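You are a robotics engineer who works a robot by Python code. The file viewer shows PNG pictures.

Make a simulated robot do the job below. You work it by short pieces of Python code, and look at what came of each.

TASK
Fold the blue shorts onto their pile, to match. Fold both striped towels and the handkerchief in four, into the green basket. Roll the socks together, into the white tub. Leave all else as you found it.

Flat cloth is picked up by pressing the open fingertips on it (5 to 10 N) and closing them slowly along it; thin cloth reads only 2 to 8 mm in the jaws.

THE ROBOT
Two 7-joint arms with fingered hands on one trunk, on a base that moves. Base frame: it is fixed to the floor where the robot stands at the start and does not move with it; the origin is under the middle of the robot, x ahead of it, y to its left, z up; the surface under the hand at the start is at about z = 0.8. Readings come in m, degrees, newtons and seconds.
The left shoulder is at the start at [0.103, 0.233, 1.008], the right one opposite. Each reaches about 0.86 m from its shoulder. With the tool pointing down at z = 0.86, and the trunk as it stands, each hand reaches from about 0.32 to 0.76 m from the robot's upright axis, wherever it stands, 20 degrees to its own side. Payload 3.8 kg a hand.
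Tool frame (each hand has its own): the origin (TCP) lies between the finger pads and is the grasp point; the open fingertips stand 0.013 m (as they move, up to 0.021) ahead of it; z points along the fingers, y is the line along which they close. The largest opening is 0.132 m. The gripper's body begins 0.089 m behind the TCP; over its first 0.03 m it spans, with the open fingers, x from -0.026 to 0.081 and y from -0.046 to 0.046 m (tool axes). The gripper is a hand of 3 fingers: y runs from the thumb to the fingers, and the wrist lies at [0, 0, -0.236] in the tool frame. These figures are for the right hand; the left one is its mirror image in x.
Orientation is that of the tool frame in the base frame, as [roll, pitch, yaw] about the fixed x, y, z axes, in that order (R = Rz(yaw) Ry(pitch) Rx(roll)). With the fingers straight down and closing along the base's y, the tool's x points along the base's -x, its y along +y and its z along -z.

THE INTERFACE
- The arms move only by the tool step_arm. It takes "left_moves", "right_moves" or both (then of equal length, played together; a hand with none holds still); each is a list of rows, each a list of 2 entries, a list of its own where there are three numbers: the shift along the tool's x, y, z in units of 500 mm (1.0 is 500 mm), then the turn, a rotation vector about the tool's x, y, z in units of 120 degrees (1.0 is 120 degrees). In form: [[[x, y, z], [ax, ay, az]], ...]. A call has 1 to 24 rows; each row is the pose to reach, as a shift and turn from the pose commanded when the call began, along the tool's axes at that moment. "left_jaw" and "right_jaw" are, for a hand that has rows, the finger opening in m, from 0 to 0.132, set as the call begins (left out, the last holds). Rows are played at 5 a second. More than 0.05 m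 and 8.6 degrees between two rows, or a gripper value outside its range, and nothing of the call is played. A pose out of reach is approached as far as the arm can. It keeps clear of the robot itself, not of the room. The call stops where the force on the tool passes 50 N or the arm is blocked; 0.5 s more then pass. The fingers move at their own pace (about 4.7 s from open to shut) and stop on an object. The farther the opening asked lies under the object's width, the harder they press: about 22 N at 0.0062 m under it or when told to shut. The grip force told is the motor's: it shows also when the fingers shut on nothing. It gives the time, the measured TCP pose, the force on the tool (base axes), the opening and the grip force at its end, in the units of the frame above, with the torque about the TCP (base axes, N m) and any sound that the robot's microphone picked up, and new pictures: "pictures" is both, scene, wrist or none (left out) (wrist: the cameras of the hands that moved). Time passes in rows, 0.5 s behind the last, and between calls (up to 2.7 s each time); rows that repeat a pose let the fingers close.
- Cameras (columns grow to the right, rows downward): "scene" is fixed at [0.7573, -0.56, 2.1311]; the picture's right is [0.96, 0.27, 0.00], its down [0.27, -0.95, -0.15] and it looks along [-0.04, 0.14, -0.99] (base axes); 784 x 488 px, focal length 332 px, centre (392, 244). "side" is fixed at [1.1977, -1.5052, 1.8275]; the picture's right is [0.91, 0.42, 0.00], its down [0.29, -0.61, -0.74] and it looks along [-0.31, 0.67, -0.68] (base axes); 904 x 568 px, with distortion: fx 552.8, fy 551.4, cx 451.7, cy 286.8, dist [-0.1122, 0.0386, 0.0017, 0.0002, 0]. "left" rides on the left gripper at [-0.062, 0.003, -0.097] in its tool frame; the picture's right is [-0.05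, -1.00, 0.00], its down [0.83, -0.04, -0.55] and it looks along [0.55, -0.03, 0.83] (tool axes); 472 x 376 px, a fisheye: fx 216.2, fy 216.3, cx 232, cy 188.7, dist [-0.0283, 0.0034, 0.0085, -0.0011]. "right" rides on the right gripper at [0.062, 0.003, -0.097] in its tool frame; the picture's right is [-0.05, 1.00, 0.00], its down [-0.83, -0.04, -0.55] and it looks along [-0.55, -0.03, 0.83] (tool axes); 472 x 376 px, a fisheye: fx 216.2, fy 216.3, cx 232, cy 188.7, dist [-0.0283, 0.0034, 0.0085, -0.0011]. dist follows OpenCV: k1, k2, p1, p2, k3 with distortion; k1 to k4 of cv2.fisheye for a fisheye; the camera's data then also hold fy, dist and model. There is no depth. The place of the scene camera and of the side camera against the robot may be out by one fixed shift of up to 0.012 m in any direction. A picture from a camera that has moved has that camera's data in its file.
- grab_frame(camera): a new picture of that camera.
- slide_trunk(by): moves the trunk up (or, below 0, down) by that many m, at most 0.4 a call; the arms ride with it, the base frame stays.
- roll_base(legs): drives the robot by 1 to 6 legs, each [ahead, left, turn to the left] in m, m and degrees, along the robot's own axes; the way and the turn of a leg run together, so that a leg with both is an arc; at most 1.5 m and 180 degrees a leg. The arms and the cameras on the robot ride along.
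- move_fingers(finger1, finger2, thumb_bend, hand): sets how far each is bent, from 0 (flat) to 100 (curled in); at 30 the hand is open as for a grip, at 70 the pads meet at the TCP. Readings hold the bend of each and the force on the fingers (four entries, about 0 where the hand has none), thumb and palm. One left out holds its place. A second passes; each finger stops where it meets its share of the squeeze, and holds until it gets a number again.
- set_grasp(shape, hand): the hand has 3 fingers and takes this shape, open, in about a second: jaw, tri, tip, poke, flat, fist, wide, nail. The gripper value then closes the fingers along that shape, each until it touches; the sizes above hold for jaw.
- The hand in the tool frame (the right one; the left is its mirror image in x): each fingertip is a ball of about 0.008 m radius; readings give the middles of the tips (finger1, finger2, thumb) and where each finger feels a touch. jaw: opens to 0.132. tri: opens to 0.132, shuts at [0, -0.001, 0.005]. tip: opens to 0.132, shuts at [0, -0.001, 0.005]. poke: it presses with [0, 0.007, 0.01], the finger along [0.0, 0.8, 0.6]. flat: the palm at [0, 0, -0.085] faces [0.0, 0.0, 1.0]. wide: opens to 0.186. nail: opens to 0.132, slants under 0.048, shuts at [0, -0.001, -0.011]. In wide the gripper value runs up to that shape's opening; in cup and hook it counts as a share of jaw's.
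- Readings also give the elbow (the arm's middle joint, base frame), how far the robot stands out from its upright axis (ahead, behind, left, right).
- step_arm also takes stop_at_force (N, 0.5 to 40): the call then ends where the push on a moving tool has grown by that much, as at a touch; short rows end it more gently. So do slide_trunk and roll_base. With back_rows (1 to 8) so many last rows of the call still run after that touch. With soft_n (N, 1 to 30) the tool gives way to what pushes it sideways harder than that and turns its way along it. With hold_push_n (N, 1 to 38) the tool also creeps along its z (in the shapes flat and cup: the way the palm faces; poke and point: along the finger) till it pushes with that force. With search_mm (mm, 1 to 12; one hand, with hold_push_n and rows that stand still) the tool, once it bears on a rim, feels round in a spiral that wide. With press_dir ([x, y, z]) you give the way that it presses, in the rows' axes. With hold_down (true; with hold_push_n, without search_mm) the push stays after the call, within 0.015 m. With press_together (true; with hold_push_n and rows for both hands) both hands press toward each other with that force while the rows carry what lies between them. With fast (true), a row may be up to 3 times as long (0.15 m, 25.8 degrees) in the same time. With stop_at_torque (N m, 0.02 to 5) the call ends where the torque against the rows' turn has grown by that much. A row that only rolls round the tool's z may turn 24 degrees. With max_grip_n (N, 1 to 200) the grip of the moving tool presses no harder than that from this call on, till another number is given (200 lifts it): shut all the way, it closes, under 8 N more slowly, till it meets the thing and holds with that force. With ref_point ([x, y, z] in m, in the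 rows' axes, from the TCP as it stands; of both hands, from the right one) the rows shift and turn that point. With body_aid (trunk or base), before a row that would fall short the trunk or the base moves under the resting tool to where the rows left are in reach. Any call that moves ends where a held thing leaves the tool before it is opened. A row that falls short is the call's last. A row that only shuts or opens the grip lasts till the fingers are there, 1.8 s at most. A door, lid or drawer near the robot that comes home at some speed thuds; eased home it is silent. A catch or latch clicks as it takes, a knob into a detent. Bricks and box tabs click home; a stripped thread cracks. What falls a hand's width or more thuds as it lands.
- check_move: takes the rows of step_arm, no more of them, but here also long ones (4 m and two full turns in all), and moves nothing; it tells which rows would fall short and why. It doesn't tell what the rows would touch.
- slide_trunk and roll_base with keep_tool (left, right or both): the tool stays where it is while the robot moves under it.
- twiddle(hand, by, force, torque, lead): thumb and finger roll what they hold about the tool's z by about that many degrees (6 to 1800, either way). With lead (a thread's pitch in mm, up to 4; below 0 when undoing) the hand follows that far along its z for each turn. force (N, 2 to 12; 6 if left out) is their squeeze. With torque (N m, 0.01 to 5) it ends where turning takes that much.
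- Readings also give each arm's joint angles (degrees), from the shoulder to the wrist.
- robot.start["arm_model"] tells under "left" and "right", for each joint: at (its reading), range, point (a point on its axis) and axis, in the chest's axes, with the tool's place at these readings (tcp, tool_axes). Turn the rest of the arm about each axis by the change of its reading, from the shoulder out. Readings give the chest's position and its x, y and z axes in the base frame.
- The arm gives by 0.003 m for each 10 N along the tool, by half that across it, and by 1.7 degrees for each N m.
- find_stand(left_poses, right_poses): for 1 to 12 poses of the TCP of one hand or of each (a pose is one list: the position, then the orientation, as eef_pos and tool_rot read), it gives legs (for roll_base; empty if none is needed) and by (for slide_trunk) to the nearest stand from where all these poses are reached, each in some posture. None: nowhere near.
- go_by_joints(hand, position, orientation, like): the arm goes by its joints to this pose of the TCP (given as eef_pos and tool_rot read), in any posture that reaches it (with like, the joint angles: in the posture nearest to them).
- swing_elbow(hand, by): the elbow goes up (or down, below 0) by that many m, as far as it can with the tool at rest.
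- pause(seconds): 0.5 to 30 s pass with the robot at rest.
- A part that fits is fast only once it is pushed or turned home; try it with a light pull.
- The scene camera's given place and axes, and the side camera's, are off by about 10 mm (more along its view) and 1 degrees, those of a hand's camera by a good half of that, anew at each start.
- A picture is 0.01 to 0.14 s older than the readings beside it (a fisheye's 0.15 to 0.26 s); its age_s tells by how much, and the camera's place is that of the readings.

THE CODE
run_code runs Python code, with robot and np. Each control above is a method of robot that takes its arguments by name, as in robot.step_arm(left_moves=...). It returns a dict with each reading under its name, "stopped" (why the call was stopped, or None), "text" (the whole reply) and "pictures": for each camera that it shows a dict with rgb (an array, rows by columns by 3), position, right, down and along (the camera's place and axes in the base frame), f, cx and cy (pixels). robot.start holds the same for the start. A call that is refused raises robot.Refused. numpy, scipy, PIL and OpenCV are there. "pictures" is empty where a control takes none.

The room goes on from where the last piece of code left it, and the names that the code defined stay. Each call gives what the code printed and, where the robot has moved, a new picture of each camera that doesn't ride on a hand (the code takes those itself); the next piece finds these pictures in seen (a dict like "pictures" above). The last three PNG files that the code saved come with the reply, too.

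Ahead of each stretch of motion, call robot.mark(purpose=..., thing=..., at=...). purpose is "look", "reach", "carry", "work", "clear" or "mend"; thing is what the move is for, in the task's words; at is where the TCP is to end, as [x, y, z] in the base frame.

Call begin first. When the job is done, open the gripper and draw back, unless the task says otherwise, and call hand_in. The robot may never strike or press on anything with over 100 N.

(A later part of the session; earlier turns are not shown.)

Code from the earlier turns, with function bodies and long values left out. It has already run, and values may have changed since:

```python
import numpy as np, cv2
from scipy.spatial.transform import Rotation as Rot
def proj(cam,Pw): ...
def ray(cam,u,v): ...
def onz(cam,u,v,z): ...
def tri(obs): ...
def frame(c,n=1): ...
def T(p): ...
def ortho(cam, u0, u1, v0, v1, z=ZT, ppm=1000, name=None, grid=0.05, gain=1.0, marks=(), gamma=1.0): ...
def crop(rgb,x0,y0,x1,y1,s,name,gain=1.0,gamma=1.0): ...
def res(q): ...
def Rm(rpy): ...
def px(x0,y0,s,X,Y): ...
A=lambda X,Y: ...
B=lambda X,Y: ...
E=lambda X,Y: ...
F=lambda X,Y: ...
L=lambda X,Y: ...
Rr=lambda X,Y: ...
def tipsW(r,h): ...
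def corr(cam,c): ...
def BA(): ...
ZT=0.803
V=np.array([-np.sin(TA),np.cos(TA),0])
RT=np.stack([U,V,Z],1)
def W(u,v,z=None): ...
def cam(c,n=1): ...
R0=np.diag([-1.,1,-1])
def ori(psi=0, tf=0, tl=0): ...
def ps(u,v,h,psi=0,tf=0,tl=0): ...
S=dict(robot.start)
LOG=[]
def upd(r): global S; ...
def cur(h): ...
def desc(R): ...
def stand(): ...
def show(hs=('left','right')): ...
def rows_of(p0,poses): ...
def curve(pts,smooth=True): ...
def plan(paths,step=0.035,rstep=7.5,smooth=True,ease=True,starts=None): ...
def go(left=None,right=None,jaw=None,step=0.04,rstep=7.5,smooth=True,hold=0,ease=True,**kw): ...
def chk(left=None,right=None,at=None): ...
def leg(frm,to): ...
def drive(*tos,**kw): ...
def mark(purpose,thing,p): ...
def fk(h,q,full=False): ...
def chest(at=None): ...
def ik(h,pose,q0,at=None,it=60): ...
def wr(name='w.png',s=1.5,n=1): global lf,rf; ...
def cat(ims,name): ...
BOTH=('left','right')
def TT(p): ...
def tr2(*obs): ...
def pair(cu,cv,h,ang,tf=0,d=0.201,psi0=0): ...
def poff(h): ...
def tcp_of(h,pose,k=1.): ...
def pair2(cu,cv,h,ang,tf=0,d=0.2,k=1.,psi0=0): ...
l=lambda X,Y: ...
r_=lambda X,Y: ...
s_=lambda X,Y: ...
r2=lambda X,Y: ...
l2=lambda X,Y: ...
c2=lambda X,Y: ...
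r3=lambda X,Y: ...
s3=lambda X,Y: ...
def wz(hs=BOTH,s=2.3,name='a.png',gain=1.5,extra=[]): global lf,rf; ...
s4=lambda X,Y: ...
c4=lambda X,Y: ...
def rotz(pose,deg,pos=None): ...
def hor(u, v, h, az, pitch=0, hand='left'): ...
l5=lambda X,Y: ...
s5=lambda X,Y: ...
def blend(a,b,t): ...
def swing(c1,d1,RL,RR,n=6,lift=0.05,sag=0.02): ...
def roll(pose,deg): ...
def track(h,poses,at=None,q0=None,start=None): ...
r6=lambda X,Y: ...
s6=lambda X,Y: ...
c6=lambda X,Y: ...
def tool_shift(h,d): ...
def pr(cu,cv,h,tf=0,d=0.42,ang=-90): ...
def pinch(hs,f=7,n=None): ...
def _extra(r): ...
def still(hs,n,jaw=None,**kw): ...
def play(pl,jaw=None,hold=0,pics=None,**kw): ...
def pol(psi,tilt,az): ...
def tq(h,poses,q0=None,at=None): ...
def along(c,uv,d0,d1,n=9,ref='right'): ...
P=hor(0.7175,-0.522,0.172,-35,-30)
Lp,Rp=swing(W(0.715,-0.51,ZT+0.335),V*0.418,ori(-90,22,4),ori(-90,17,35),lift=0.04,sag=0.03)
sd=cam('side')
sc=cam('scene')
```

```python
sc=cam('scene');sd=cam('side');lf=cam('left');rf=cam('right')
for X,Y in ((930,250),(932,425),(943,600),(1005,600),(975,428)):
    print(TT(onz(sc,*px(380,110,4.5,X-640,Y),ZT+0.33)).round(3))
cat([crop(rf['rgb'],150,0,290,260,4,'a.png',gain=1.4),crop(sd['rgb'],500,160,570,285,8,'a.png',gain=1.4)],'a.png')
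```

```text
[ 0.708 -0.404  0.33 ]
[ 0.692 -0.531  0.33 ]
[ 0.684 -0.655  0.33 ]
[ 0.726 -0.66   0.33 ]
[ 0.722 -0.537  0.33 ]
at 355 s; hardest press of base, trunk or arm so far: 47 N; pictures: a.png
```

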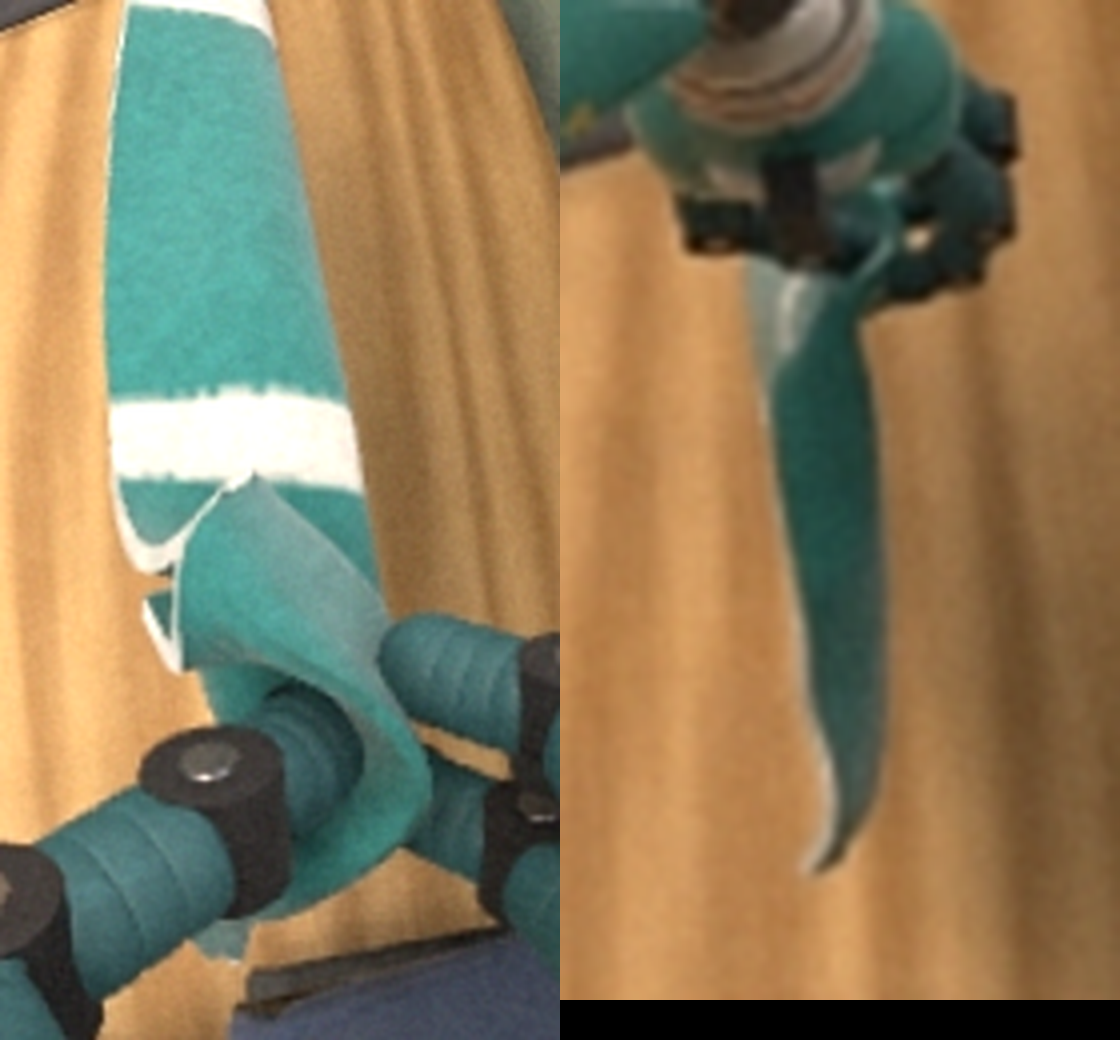

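```python
def ps2(u,v,h,tf,tl,psi=-90):
    return (W(u,v,ZT+h),RT@Rot.from_rotvec(np.radians([0,-tf,0])).as_matrix()@Rot.from_rotvec(np.radians([tl,0,0])).as_matrix()@Rot.from_euler('z',psi,degrees=True).as_matrix()@R0)
vl,vr=-0.293,-0.712
path=[(0.722,0.29,22),(0.722,0.25,22),(0.66,0.19,20),(0.58,0.14,16),(0.515,0.118,12),(0.445,0.118,6)]
Lp=[ps2(u,vl,h,tf,4) for u,h,tf in path]
off=[(0,-0.010),(0,-0.015),(0.005,-0.014),(0.01,-0.009),(0.012,-0.006),(0.012,-0.006)]
Rp=[ps2(u+o[0],vr,h+o[1],tf,45) for (u,h,tf),o in zip(path,off)]
q=track('left',Lp);track('left',[ps2(0.55,vl,0.085,-20,4),ps2(0.604,vl,0.032,-30,4)],q0=q)
q=track('right',Rp);track('right',[ps2(0.55,vr,0.085,-20,45),ps2(0.59,vr,0.032,-35,45)],q0=q)
along(sd,px(500,160,8,812-560,875),1.35,1.5,6)
```

```text
l [ 0.722 -0.293  0.29 ] [-89.2  22.    4.1] [  96   50  -55   84 -108   98 -128] el [ 0.45 -0.09  0.42] OK
l [ 0.722 -0.293  0.25 ] [-89.2  22.    4.1] [  92   50  -56   86 -110   95 -126] el [ 0.45 -0.09  0.39] OK
l [ 0.66  -0.293  0.19 ] [-89.3  20.    4.1] [  84   54  -57  103 -111   94 -116] el [ 0.43 -0.05  0.36] OK
l [ 0.58  -0.293  0.14 ] [-89.4  16.    4.1] [  77   57  -58  118 -111   95 -106] el [ 0.41 -0.03  0.34] OK
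l [ 0.515 -0.293  0.118] [-89.6  12.    4. ] [  73   59  -59  128 -110   97  -98] el [ 0.4  -0.02  0.33] OK
l [ 0.445 -0.293  0.118] [-89.8   6.    4. ] [  71   59  -58  137 -103  101  -90] el [ 0.4  -0.01  0.32] OK
l [ 0.55  -0.293  0.085] [-90.7 -20.    4.1] [  77   46  -62   88  -88  105 -123] el [ 0.44 -0.08  0.31] OK
l [ 0.604 -0.293  0.032] [-91.1 -29.9   4.2] [  81   30  -67   48  -89  108 -146] el [ 0.46 -0.17  0.29] OK
r [ 0.722 -0.712  0.28 ] [-80.8  17.2  45.9] [ 69  62 -28  71 110 -80  10] el [ 0.38 -0.93  0.34] OK
r [ 0.722 -0.712  0.235] [-80.8  17.2  45.9] [ 64  61 -28  72 109 -76   7] el [ 0.37 -0.93  0.31] OK
r [ 0.665 -0.712  0.176] [-81.6  15.6  45.8] [ 50  66 -26  86 110 -69  10] el [ 0.32 -0.96  0.29] OK
r [ 0.59  -0.712  0.131] [-83.3  12.5  45.5] [ 35  72 -23 101 112 -63  13] el [ 0.27 -0.99  0.28] OK
r [ 0.527 -0.712  0.112] [-85.    9.4  45.3] [ 24  78 -20 111 115 -58  14] el [ 0.22 -1.01  0.3 ] OK
r [ 0.457 -0.712  0.112] [-87.5   4.7  45.1] [ 11  86 -13 120 120 -55  16] el [ 0.18 -1.02  0.33] OK
r [ 0.55  -0.712  0.085] [-98.4 -15.6  45.8] [ 47  64 -37  82 120 -87  26] el [ 0.32 -0.96  0.27] OK
r [ 0.59  -0.712  0.032] [-104.9  -27.2   47.4] [  61   47  -46   44  118 -103   19] el [ 0.4  -0.87  0.25] OK
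1.350 [ 0.7063 -0.8059  0.1657] 0.191
1.380 [ 0.7094 -0.7832  0.1463] 0.2
1.410 [ 0.7125 -0.7605  0.1269] 0.212
1.440 [ 0.7156 -0.7378  0.1076] 0.228
1.470 [ 0.7187 -0.7151  0.0882] 0.247
1.500 [ 0.7218 -0.6924  0.0688] 0.267
at 355 s; hardest press of base, trunk or arm so far: 47 N; pictures: none, as the robot has not moved
```

```python
off=[(0,-0.018),(0,-0.028),(0.012,-0.024),(0.02,-0.017),(0.022,-0.012),(0.02,-0.012)]
Rp=[ps2(u+o[0],vr,h+o[1],tf,43) for (u,h,tf),o in zip(path,off)]
mark('work','teal striped towel',Rp[-1])
go(left=Lp,right=Rp,step=0.025)
show()
wr()
sc=cam('scene',2);ortho(sc,0.33,0.8,-0.85,-0.15,ppm=1600,name='o.png',gain=1.3);
```

```text
L [ 0.4438 -0.2932  0.1176] [-89.6   5.9   4. ] F [-0.4 -0.3 -0.5] w 0.0 g 22.0 q [  72   60  -58  137 -103  100  -90]
R [ 0.4646 -0.7121  0.106 ] [-87.6   4.6  43.1] F [0.4 0.1 0.7] w 0.0017 g 21.9 q [ 15  86 -18 120 118 -54  18]
t 359.7 stand [ 0.116 -0.462  0.05 ] stopped None
at 360 s; hardest press of base, trunk or arm so far: 47 N; pictures: scene, side, w.png, o.png
```

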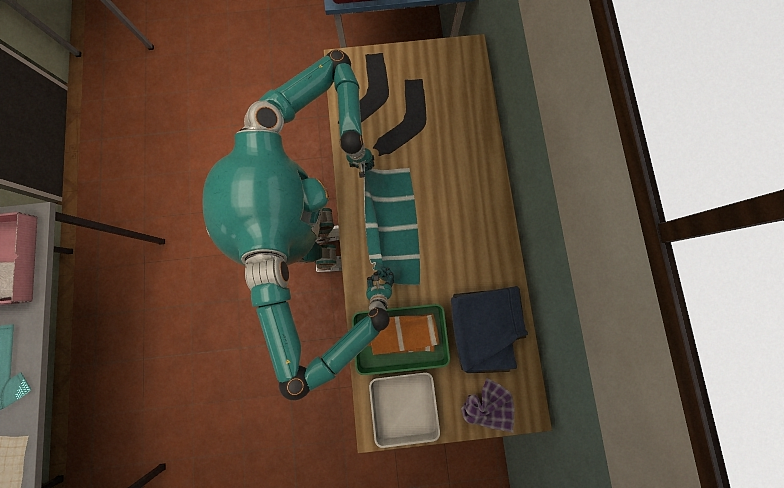

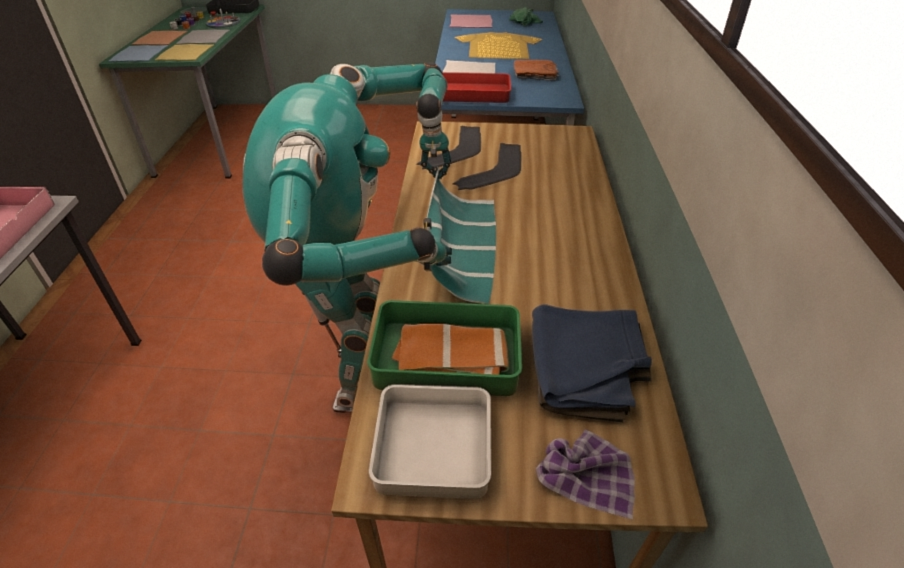

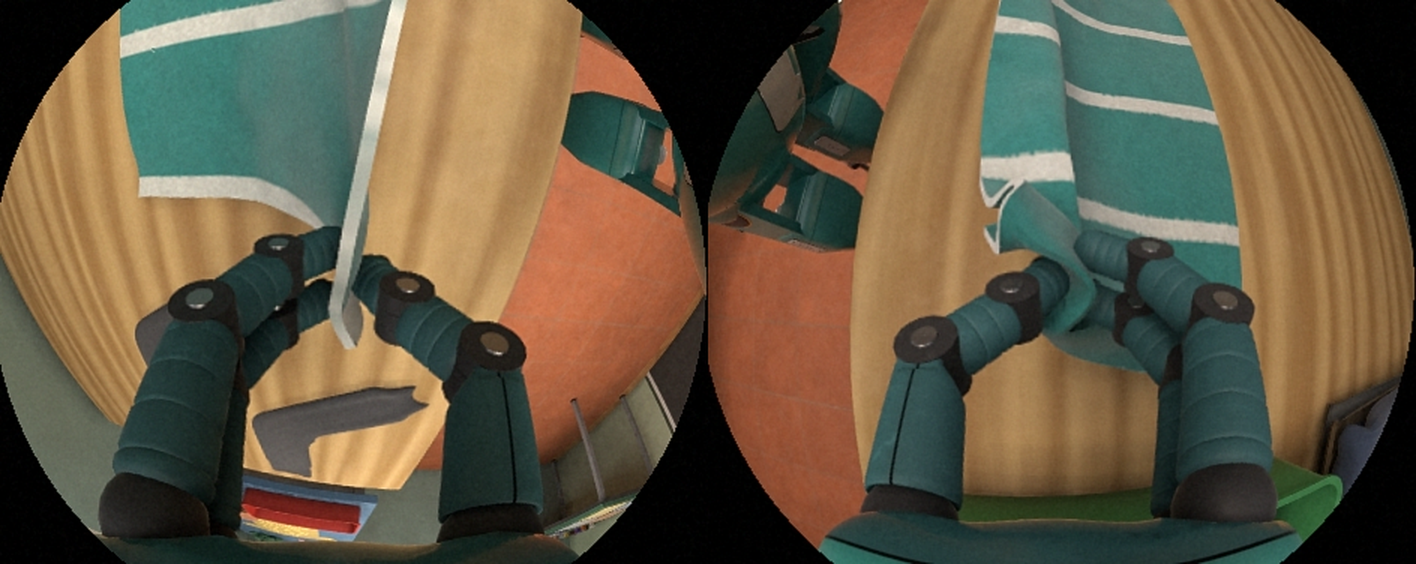

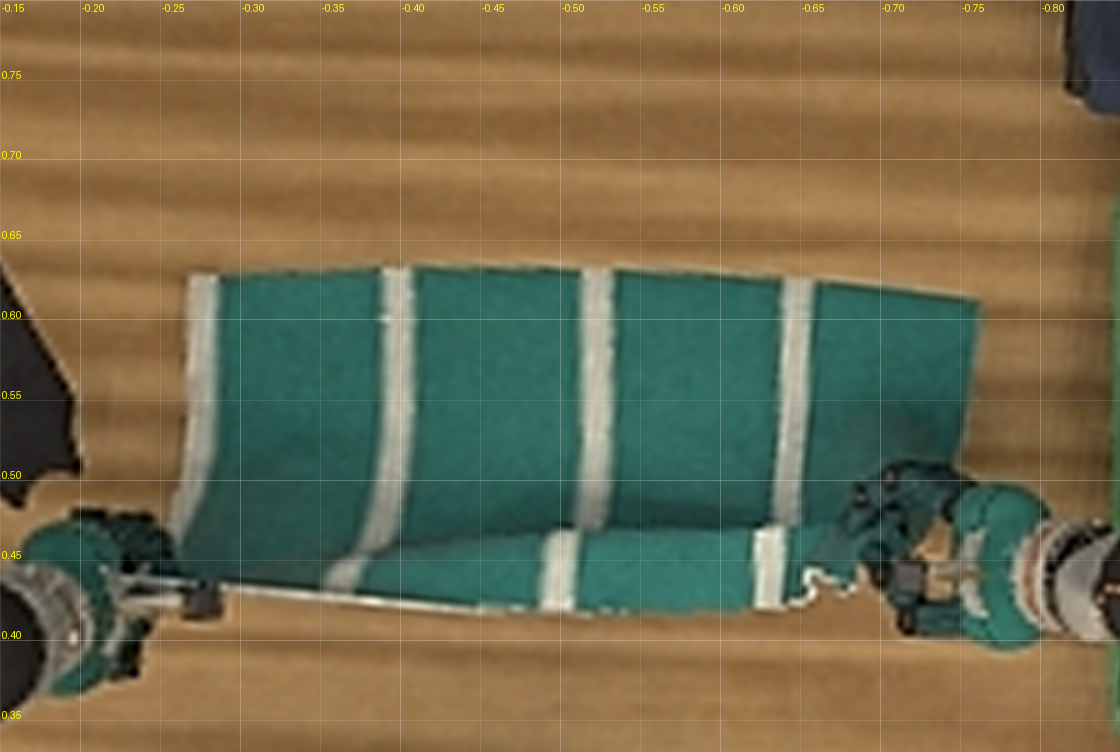

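```python
Lp=[ps2(u,-0.293,h,tf,4) for u,h,tf in [(0.49,0.113,-8),(0.55,0.086,-20),(0.588,0.056,-27),(0.604,0.032,-30)]]
Rp=[ps2(u,-0.714,h,tf,43) for u,h,tf in [(0.49,0.10,-14),(0.533,0.078,-29),(0.56,0.055,-36),(0.573,0.036,-37)]]
track('right',Rp)
mark('work','teal striped towel',Rp[-1])
go(left=Lp,right=Rp,step=0.02,rstep=6)
show()
wr()
sc=cam('scene',2);sd=cam('side',2)
cat([ortho(sc,0.38,0.75,-0.85,-0.2,ppm=1500,gain=1.3),crop(sd['rgb'],430,170,540,320,4,'o.png',gain=1.3)],'o.png')
```

```text
r [ 0.49  -0.714  0.1  ] [-95.5 -11.2  43.4] [ 36  76 -31 102 121 -76  28] el [ 0.26 -1.    0.3 ] OK
r [ 0.533 -0.714  0.078] [-101.6  -23.2   44.6] [ 49  63 -40  78 122 -92  30] el [ 0.33 -0.95  0.27] OK
r [ 0.56  -0.714  0.055] [-104.6  -28.6   45.4] [  56   54  -45   60  120 -100   27] el [ 0.37 -0.91  0.25] OK
r [ 0.573 -0.714  0.036] [-105.   -29.4   45.6] [  59   49  -47   50  119 -103   23] el [ 0.39 -0.88  0.25] OK
L [ 0.6043 -0.2931  0.033 ] [-91.4 -29.7   4.2] F [-0.1 -0.1 -0.8] w 0.0 g 22.0 q [  83   31  -73   49  -84  105 -146]
R [ 0.5735 -0.7148  0.0368] [-104.8  -29.2   45.2] F [-0.2 -0.3  1.3] w 0.0017 g 22.0 q [  58   49  -45   50  117 -103   23]
t 362.7 stand [ 0.116 -0.462  0.05 ] stopped None
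at 363 s; hardest press of base, trunk or arm so far: 47 N; pictures: scene, side, w.png, o.png
```

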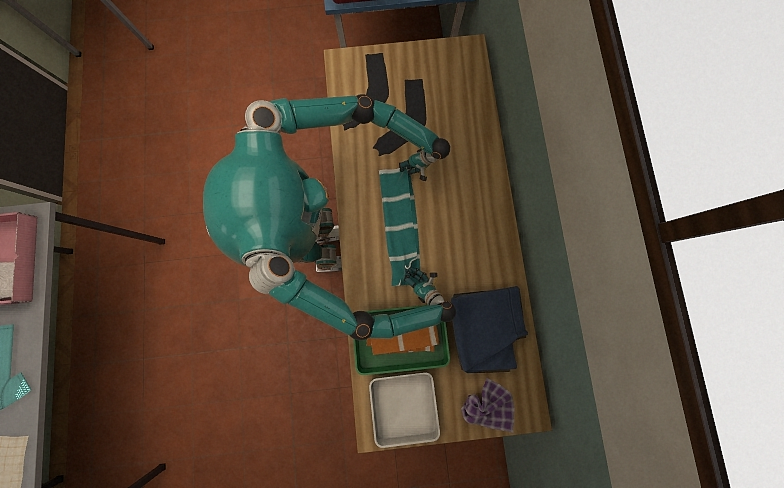

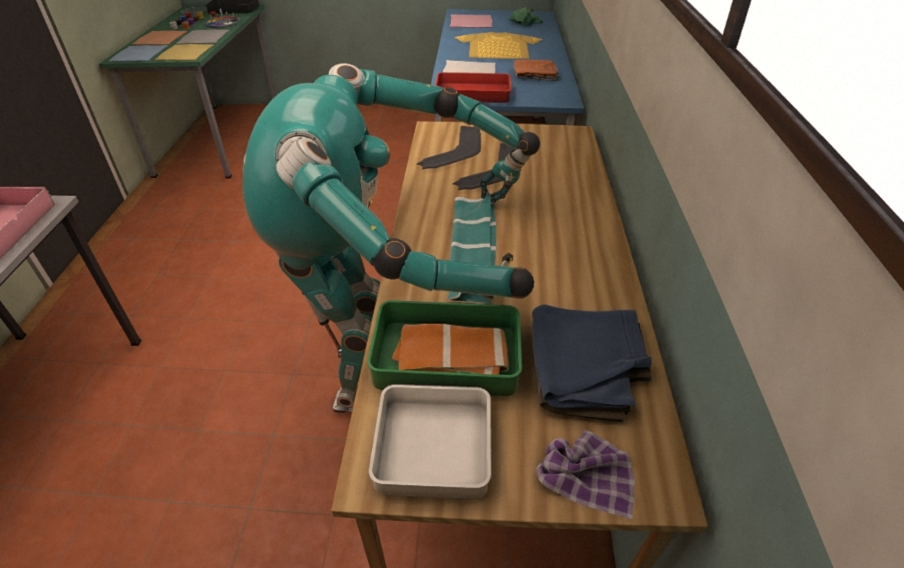

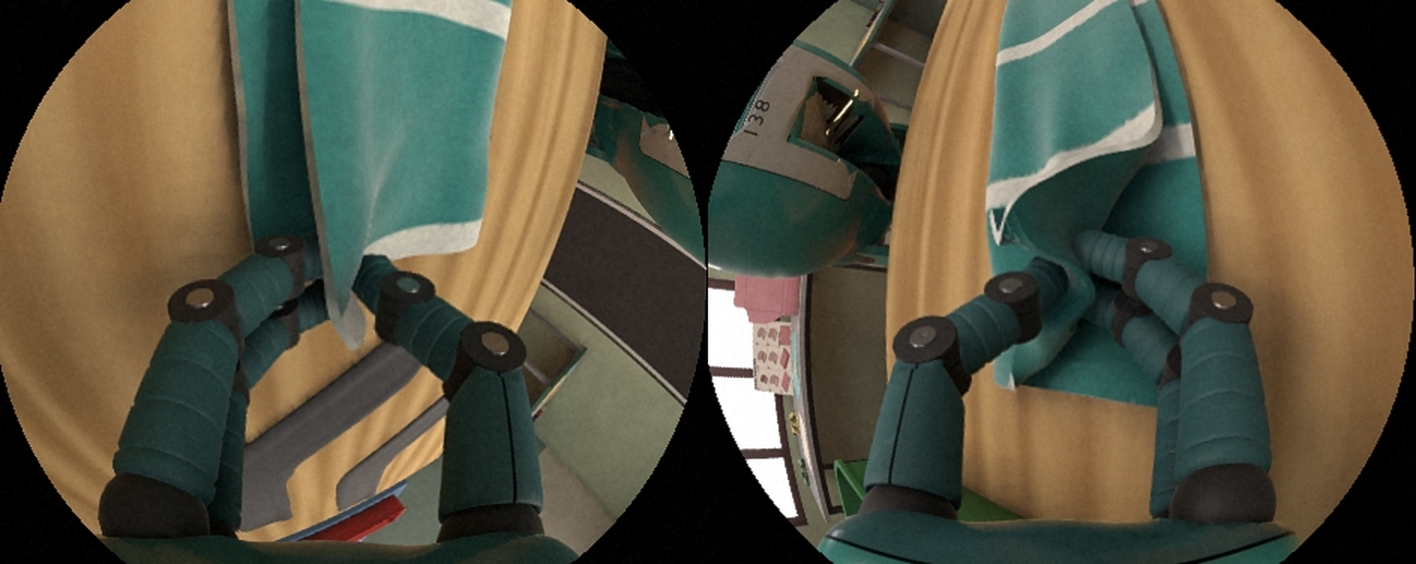

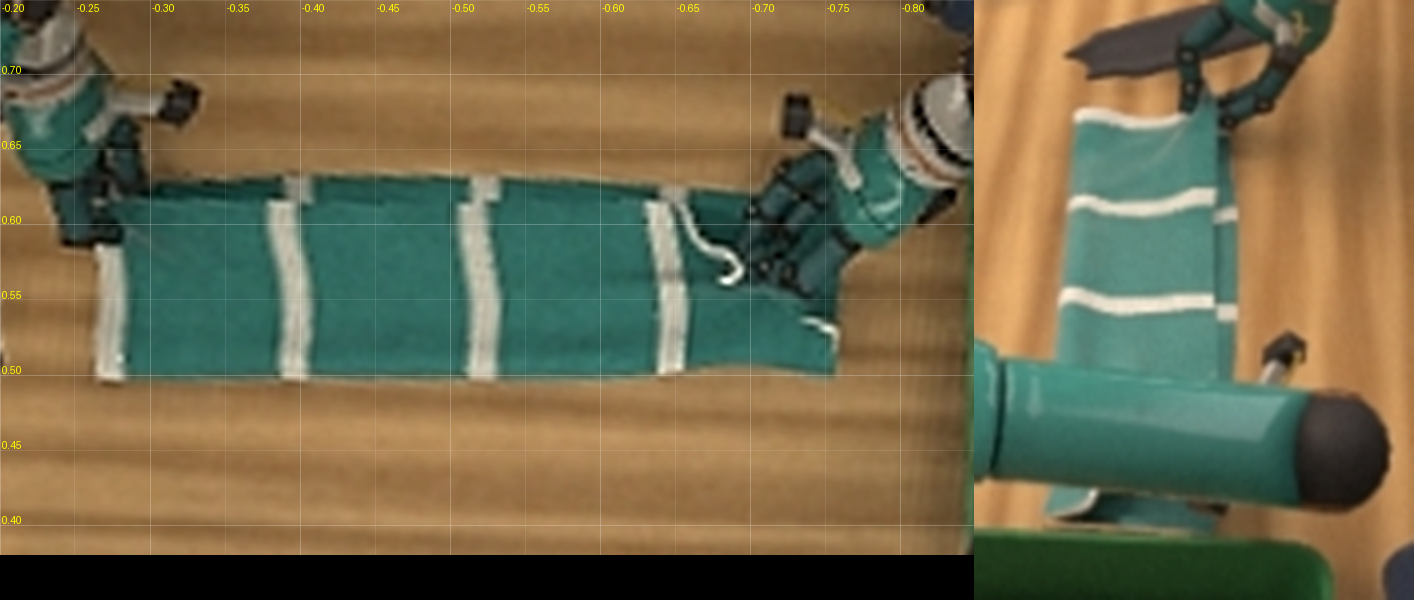

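```python
mark('clear','teal striped towel',ps(0.66,-0.76,0.09))
go(left=ps2(0.609,-0.293,0.030,-30,4),right=ps2(0.579,-0.716,0.034,-36,42),step=0.01)
still(BOTH,4,jaw={'left':0.035,'right':0.03})
Lp=[ps2(0.635,-0.293,0.033,-28,4),ps2(0.662,-0.293,0.042,-18,2),ps2(0.675,-0.293,0.085,0,0)]
Rp=[ps2(0.606,-0.742,0.031,-28,30),ps2(0.64,-0.768,0.036,-16,14),ps2(0.655,-0.765,0.09,0,0)]
go(left=Lp,right=Rp,step=0.02,rstep=7)
show()
wr()
sc=cam('scene',2);sd=cam('side',2)
cat([ortho(sc,0.38,0.75,-0.85,-0.2,ppm=1500,gain=1.3),crop(sd['rgb'],430,170,540,320,4,'o.png',gain=1.3)],'o.png')
```

```text
L [ 0.6751 -0.2936  0.0845] [-90.1  -0.2   0. ] F [-0.8 -0.1 -0.4] w 0.0377 g 0.0 q [  85   45  -70   75  -95   86 -133]
R [ 0.6552 -0.7646  0.0894] [-90.    0.4   0.2] F [ 0.6 -0.6  0.3] w 0.0306 g 0.0 q [ 72  61 -57  83  82 -89  35]
t 367.8 stand [ 0.116 -0.462  0.05 ] stopped None
at 368 s; hardest press of base, trunk or arm so far: 47 N; pictures: scene, side, w.png, o.png
```

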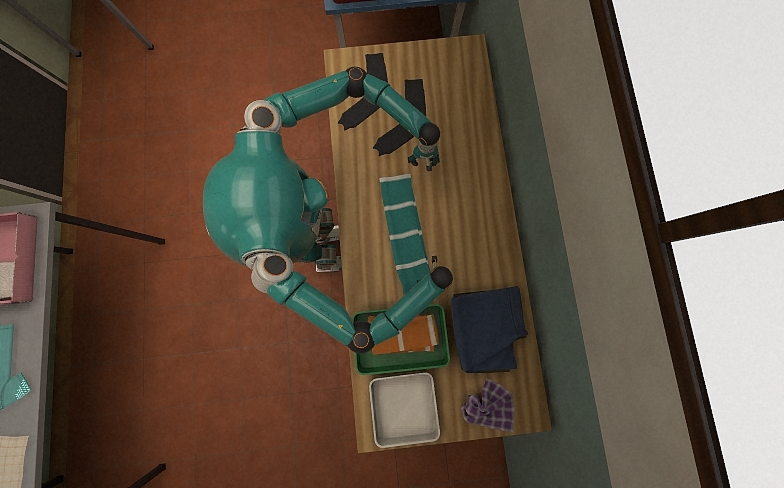

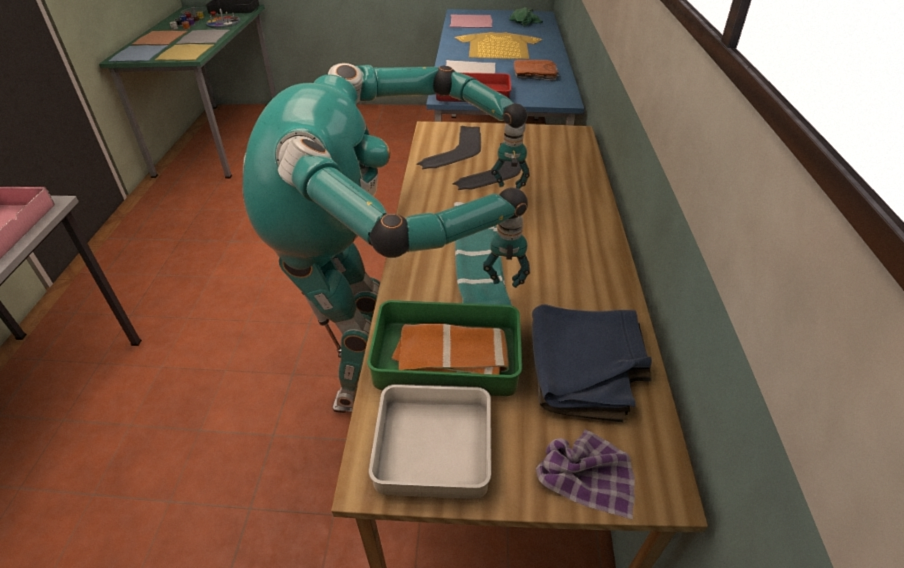

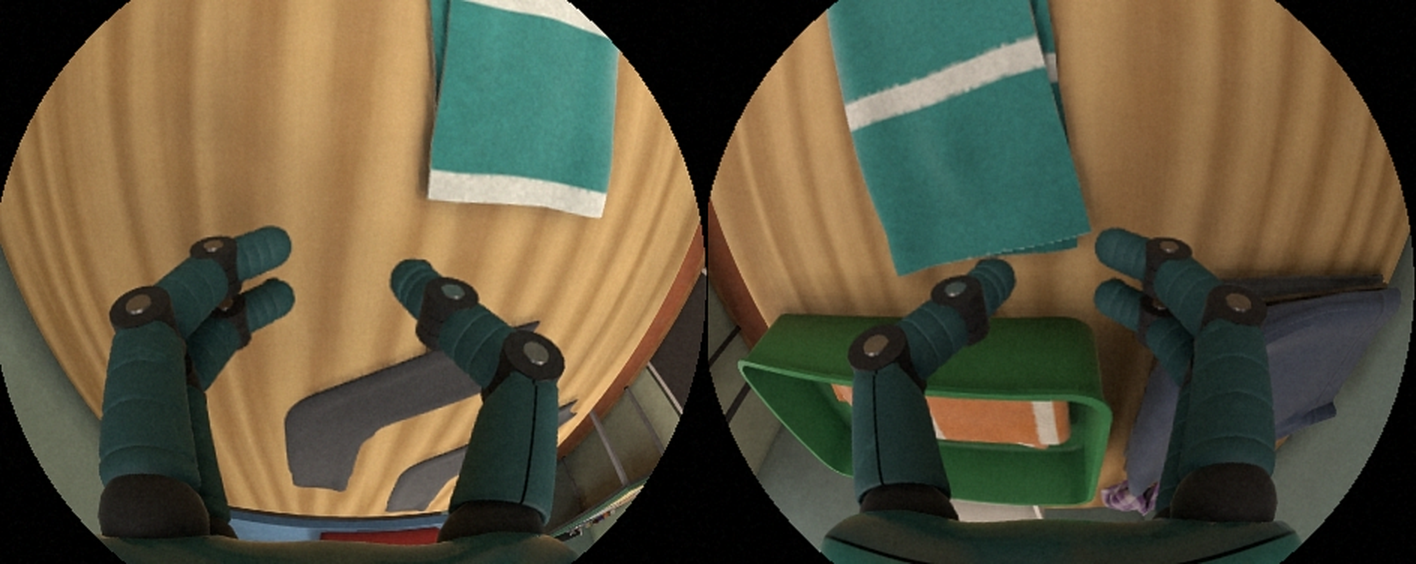

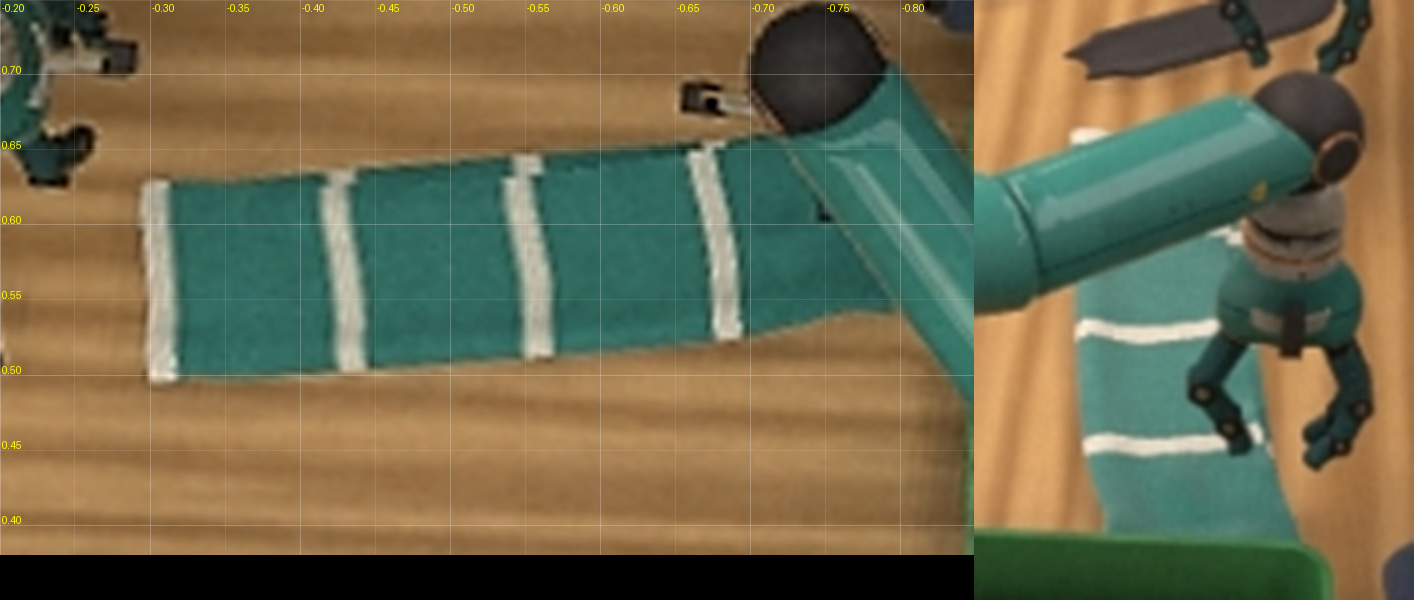

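```python
c=[TT(onz(lf,X/1.5-.5,Y/1.5-.5,ZT+0.006)) for X,Y in ((428,198),(602,217))]+[TT(onz(rf,(X-708)/1.5-.5,Y/1.5-.5,ZT+0.006)) for X,Y in ((898,275),(1090,232),(1077,247))]
print(np.round(c,4))
print('mid',((c[0]+c[1])/2+(c[2]+(c[3]+c[4])/2)/2)/2)
for X,Y in ((847,117),(1043,52)): print(TT(onz(rf,(X-708)/1.5-.5,Y/1.5-.5,ZT+0.008)).round(4))
cat([ortho(lf,0.45,0.72,-0.5,-0.22,z=ZT+0.006,ppm=2000,gain=1.3),ortho(rf,0.45,0.72,-0.86,-0.55,z=ZT+0.006,ppm=2000,gain=1.3)],'o.png')
```

```text
[[ 0.6264 -0.3032  0.006 ]
 [ 0.484  -0.3099  0.006 ]
 [ 0.538  -0.8076  0.006 ]
 [ 0.6778 -0.7825  0.006 ]
 [ 0.6694 -0.7928  0.006 ]]
mid [ 0.58049066 -0.55208341  0.006     ]
[ 0.5286 -0.6877  0.008 ]
[ 0.6543 -0.6711  0.008 ]
at 368 s; hardest press of base, trunk or arm so far: 47 N; pictures: o.png
```

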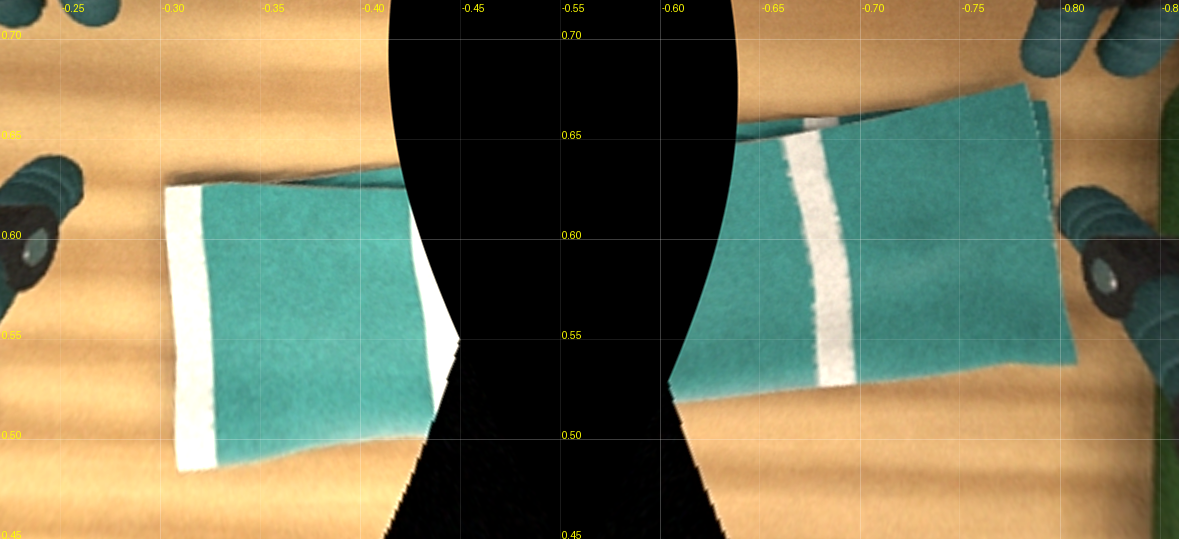

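```python
P=[ps(0.61,-0.64,0.095,-40),ps(0.579,-0.56,0.06,2),ps(0.577,-0.552,0.029,5)]
track('right',P)
mark('reach','teal striped towel',ps(0.577,-0.552,0.019))
go(right=P,jaw={'right':0.07})
rf=cam('right'); 
im=ortho(rf,0.47,0.69,-0.68,-0.42,z=ZT+0.006,ppm=2500,gain=1.3,marks=[TT(t) for t in tipsW(S,'right')])
ok=pinch(['right'],f=8)
wz(['right'],extra=[im])
```

```text
r [ 0.61  -0.64   0.095] [-40.  -0.   0.] [ 77  53 -61  96  81 -92   7] el [ 0.42 -0.87  0.33] OK
r [ 0.579 -0.56   0.06 ] [ 2. -0.  0.] [ 78  44 -66  98  78 -89 -23] el [ 0.44 -0.83  0.31] OK
r [ 0.577 -0.552  0.029] [ 5. -0.  0.] [ 76  41 -69  96  75 -87 -26] el [ 0.44 -0.82  0.29] OK
R [ 0.5756 -0.5518  0.019 ] [5.1 0.1 0. ] F [-0.  -1.5  7.1] w 0.0687 g 0.1 q [ 75  41 -69  95  74 -86 -26]
t 372.4 stand [ 0.116 -0.462  0.05 ] stopped None
R [ 0.5761 -0.5506  0.0183] [ 5.3 -0.1  0.3] F [-0.1  0.9  8. ] w 0.0109 g 22.6 q [ 75  41 -69  95  74 -86 -27]
t 379.2 stand [ 0.116 -0.462  0.05 ] stopped None
[[0.0125, 0.0138, 0.0036], [-0.0126, 0.0161, 0.0039], [-0.0002, -0.0093, 0.0025]]
at 379 s; hardest press of base, trunk or arm so far: 47 N; pictures: scene, side, a.png
```

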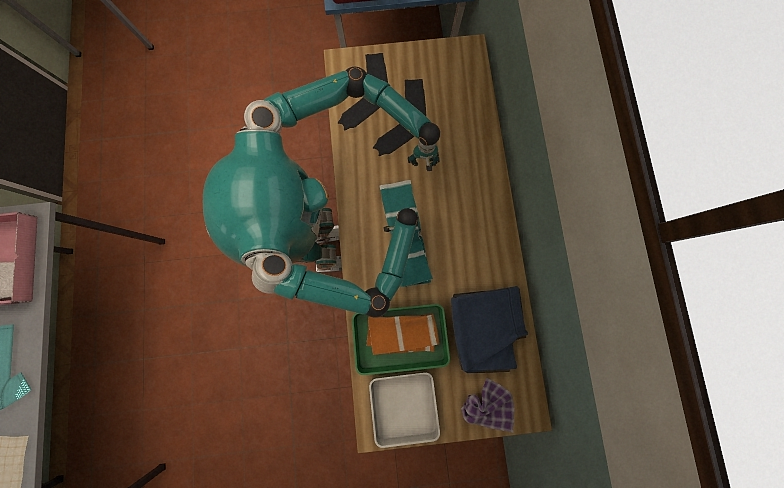

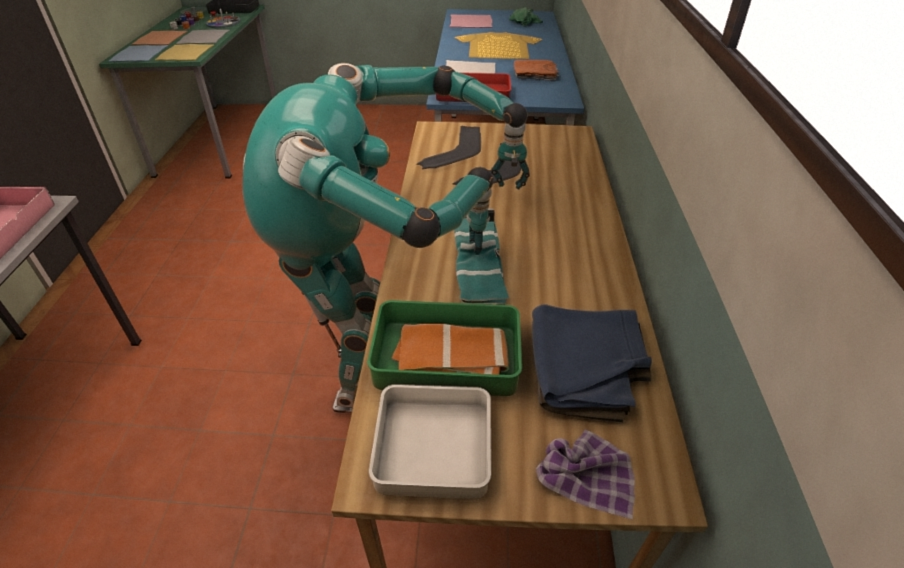

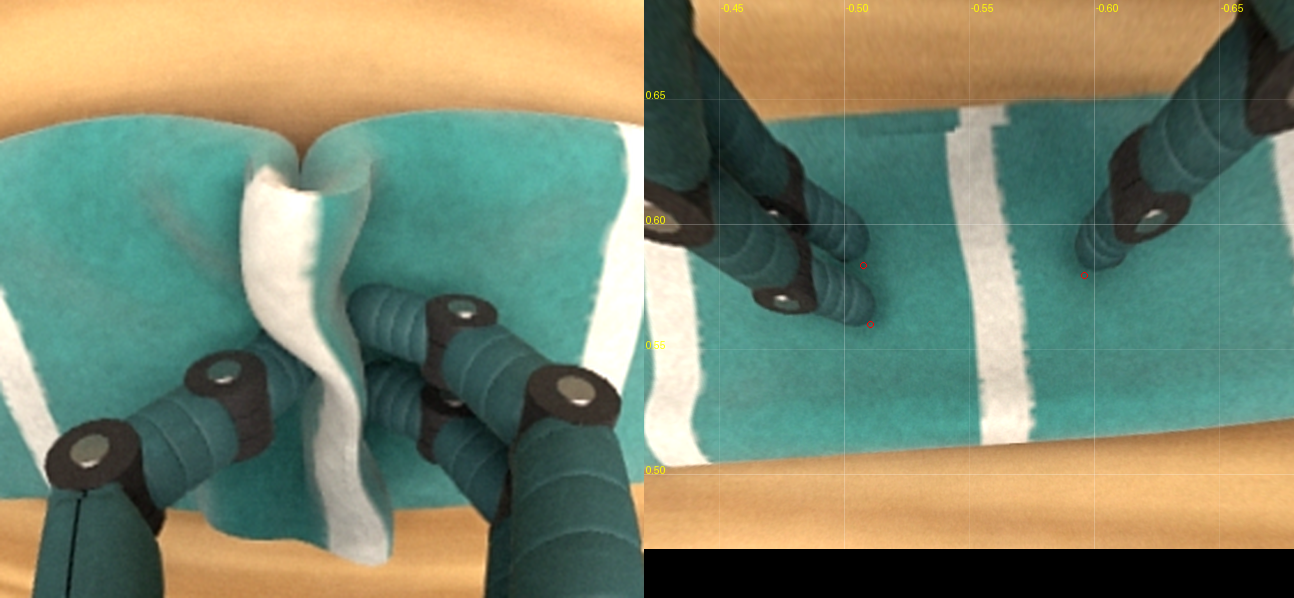

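```python
P=[ps(0.577,-0.552,0.12,5),ps(0.57,-0.57,0.26,-5,4),ps(0.52,-0.70,0.33,-40,6),ps(0.44,-0.87,0.335,-78,2),ps(0.395,-0.953,0.325,-90,0)]
track('right',P)
mark('carry','teal striped towel',ps(0.61,-0.953,0.09))
go(right=P,step=0.035,rstep=6)
show(['right'])
sd=cam('side')
wz(['right'],extra=[crop(sd['rgb'],340,170,540,400,2.6,'a.png',gain=1.3)])
```

```text
r [ 0.577 -0.552  0.12 ] [ 5. -0.  0.] [ 83  44 -63 100  83 -95 -24] el [ 0.45 -0.82  0.34] OK
r [ 0.57 -0.57  0.26] [-5.  4.  0.] [  94   50  -54  103   93 -105  -12] el [ 0.45 -0.84  0.41] OK
r [ 0.52 -0.7   0.33] [-40.   6.  -0.] [  92   75  -44  115  106 -109   15] el [ 0.36 -0.94  0.45] OK
r [ 0.44  -0.87   0.335] [-78.   2.  -0.] [  76  112  -41  116  118 -101   20] el [ 0.17 -1.    0.49] OK
r [ 0.395 -0.953  0.325] [-90.  -0.   0.] [ 71 128 -51 112 121 -94  10] el [ 0.1  -0.98  0.52] OK
R [ 0.394  -0.9523  0.3241] [-90.3  -0.1  -0.3] F [ 0.3 -0.8 -0.5] w 0.0095 g 21.7 q [ 86 126 -61 113 117 -99  14]
t 384.3 stand [ 0.116 -0.462  0.05 ] stopped None
at 385 s; hardest press of base, trunk or arm so far: 47 N; pictures: scene, side, a.png
```

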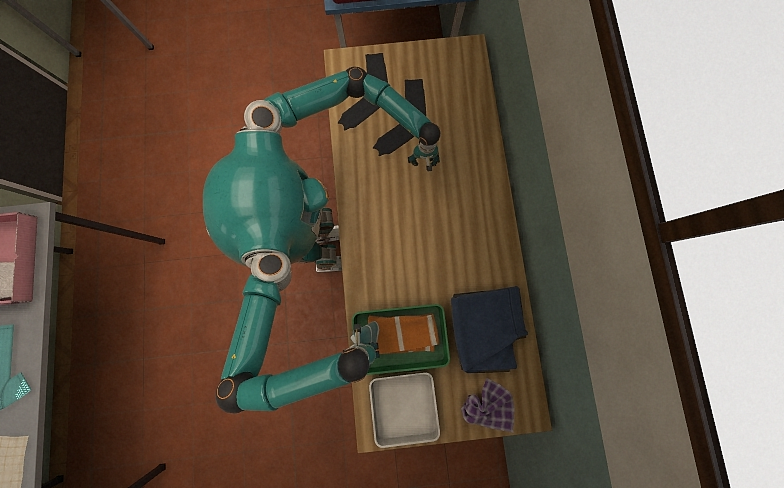

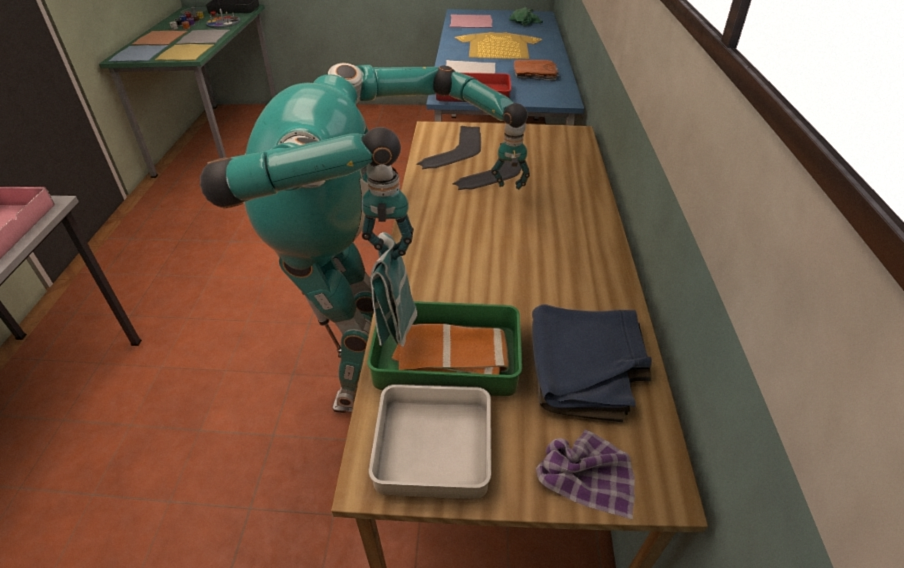

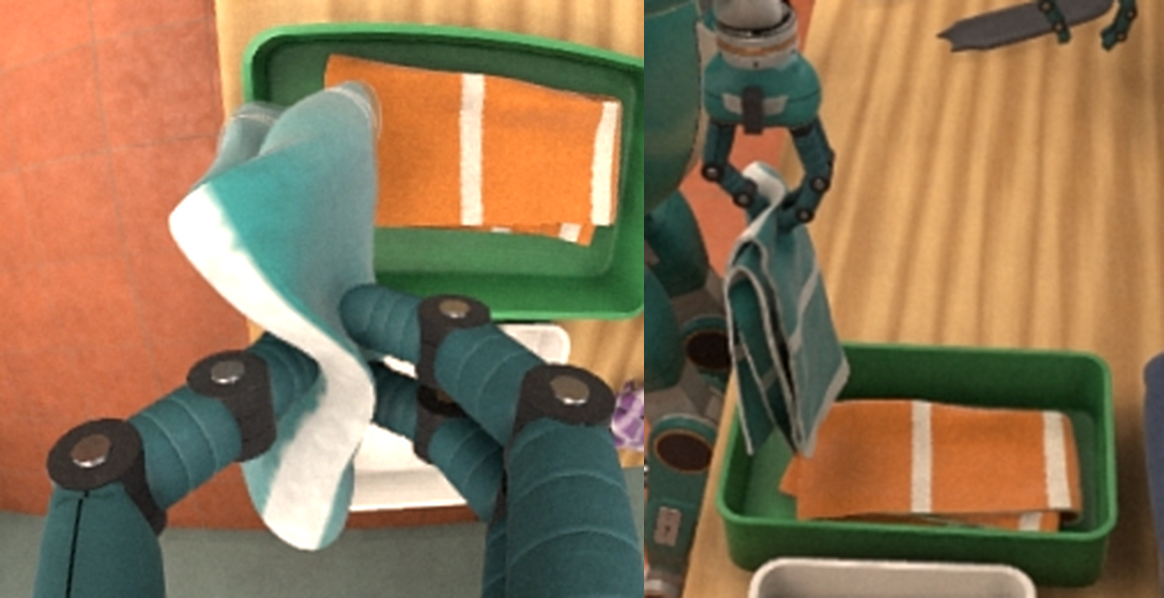

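```python
sd=cam('side');sc=cam('scene');rf=cam('right')
cat([crop(rf['rgb'],140,20,320,160,4,'a.png',gain=1.4),crop(sd['rgb'],360,230,440,370,6,'a.png',gain=1.4),crop(sc['rgb'],335,300,405,380,6,'a.png',gain=1.4)],'a.png')
```

```text
at 387 s; hardest press of base, trunk or arm so far: 47 N; pictures: a.png
```

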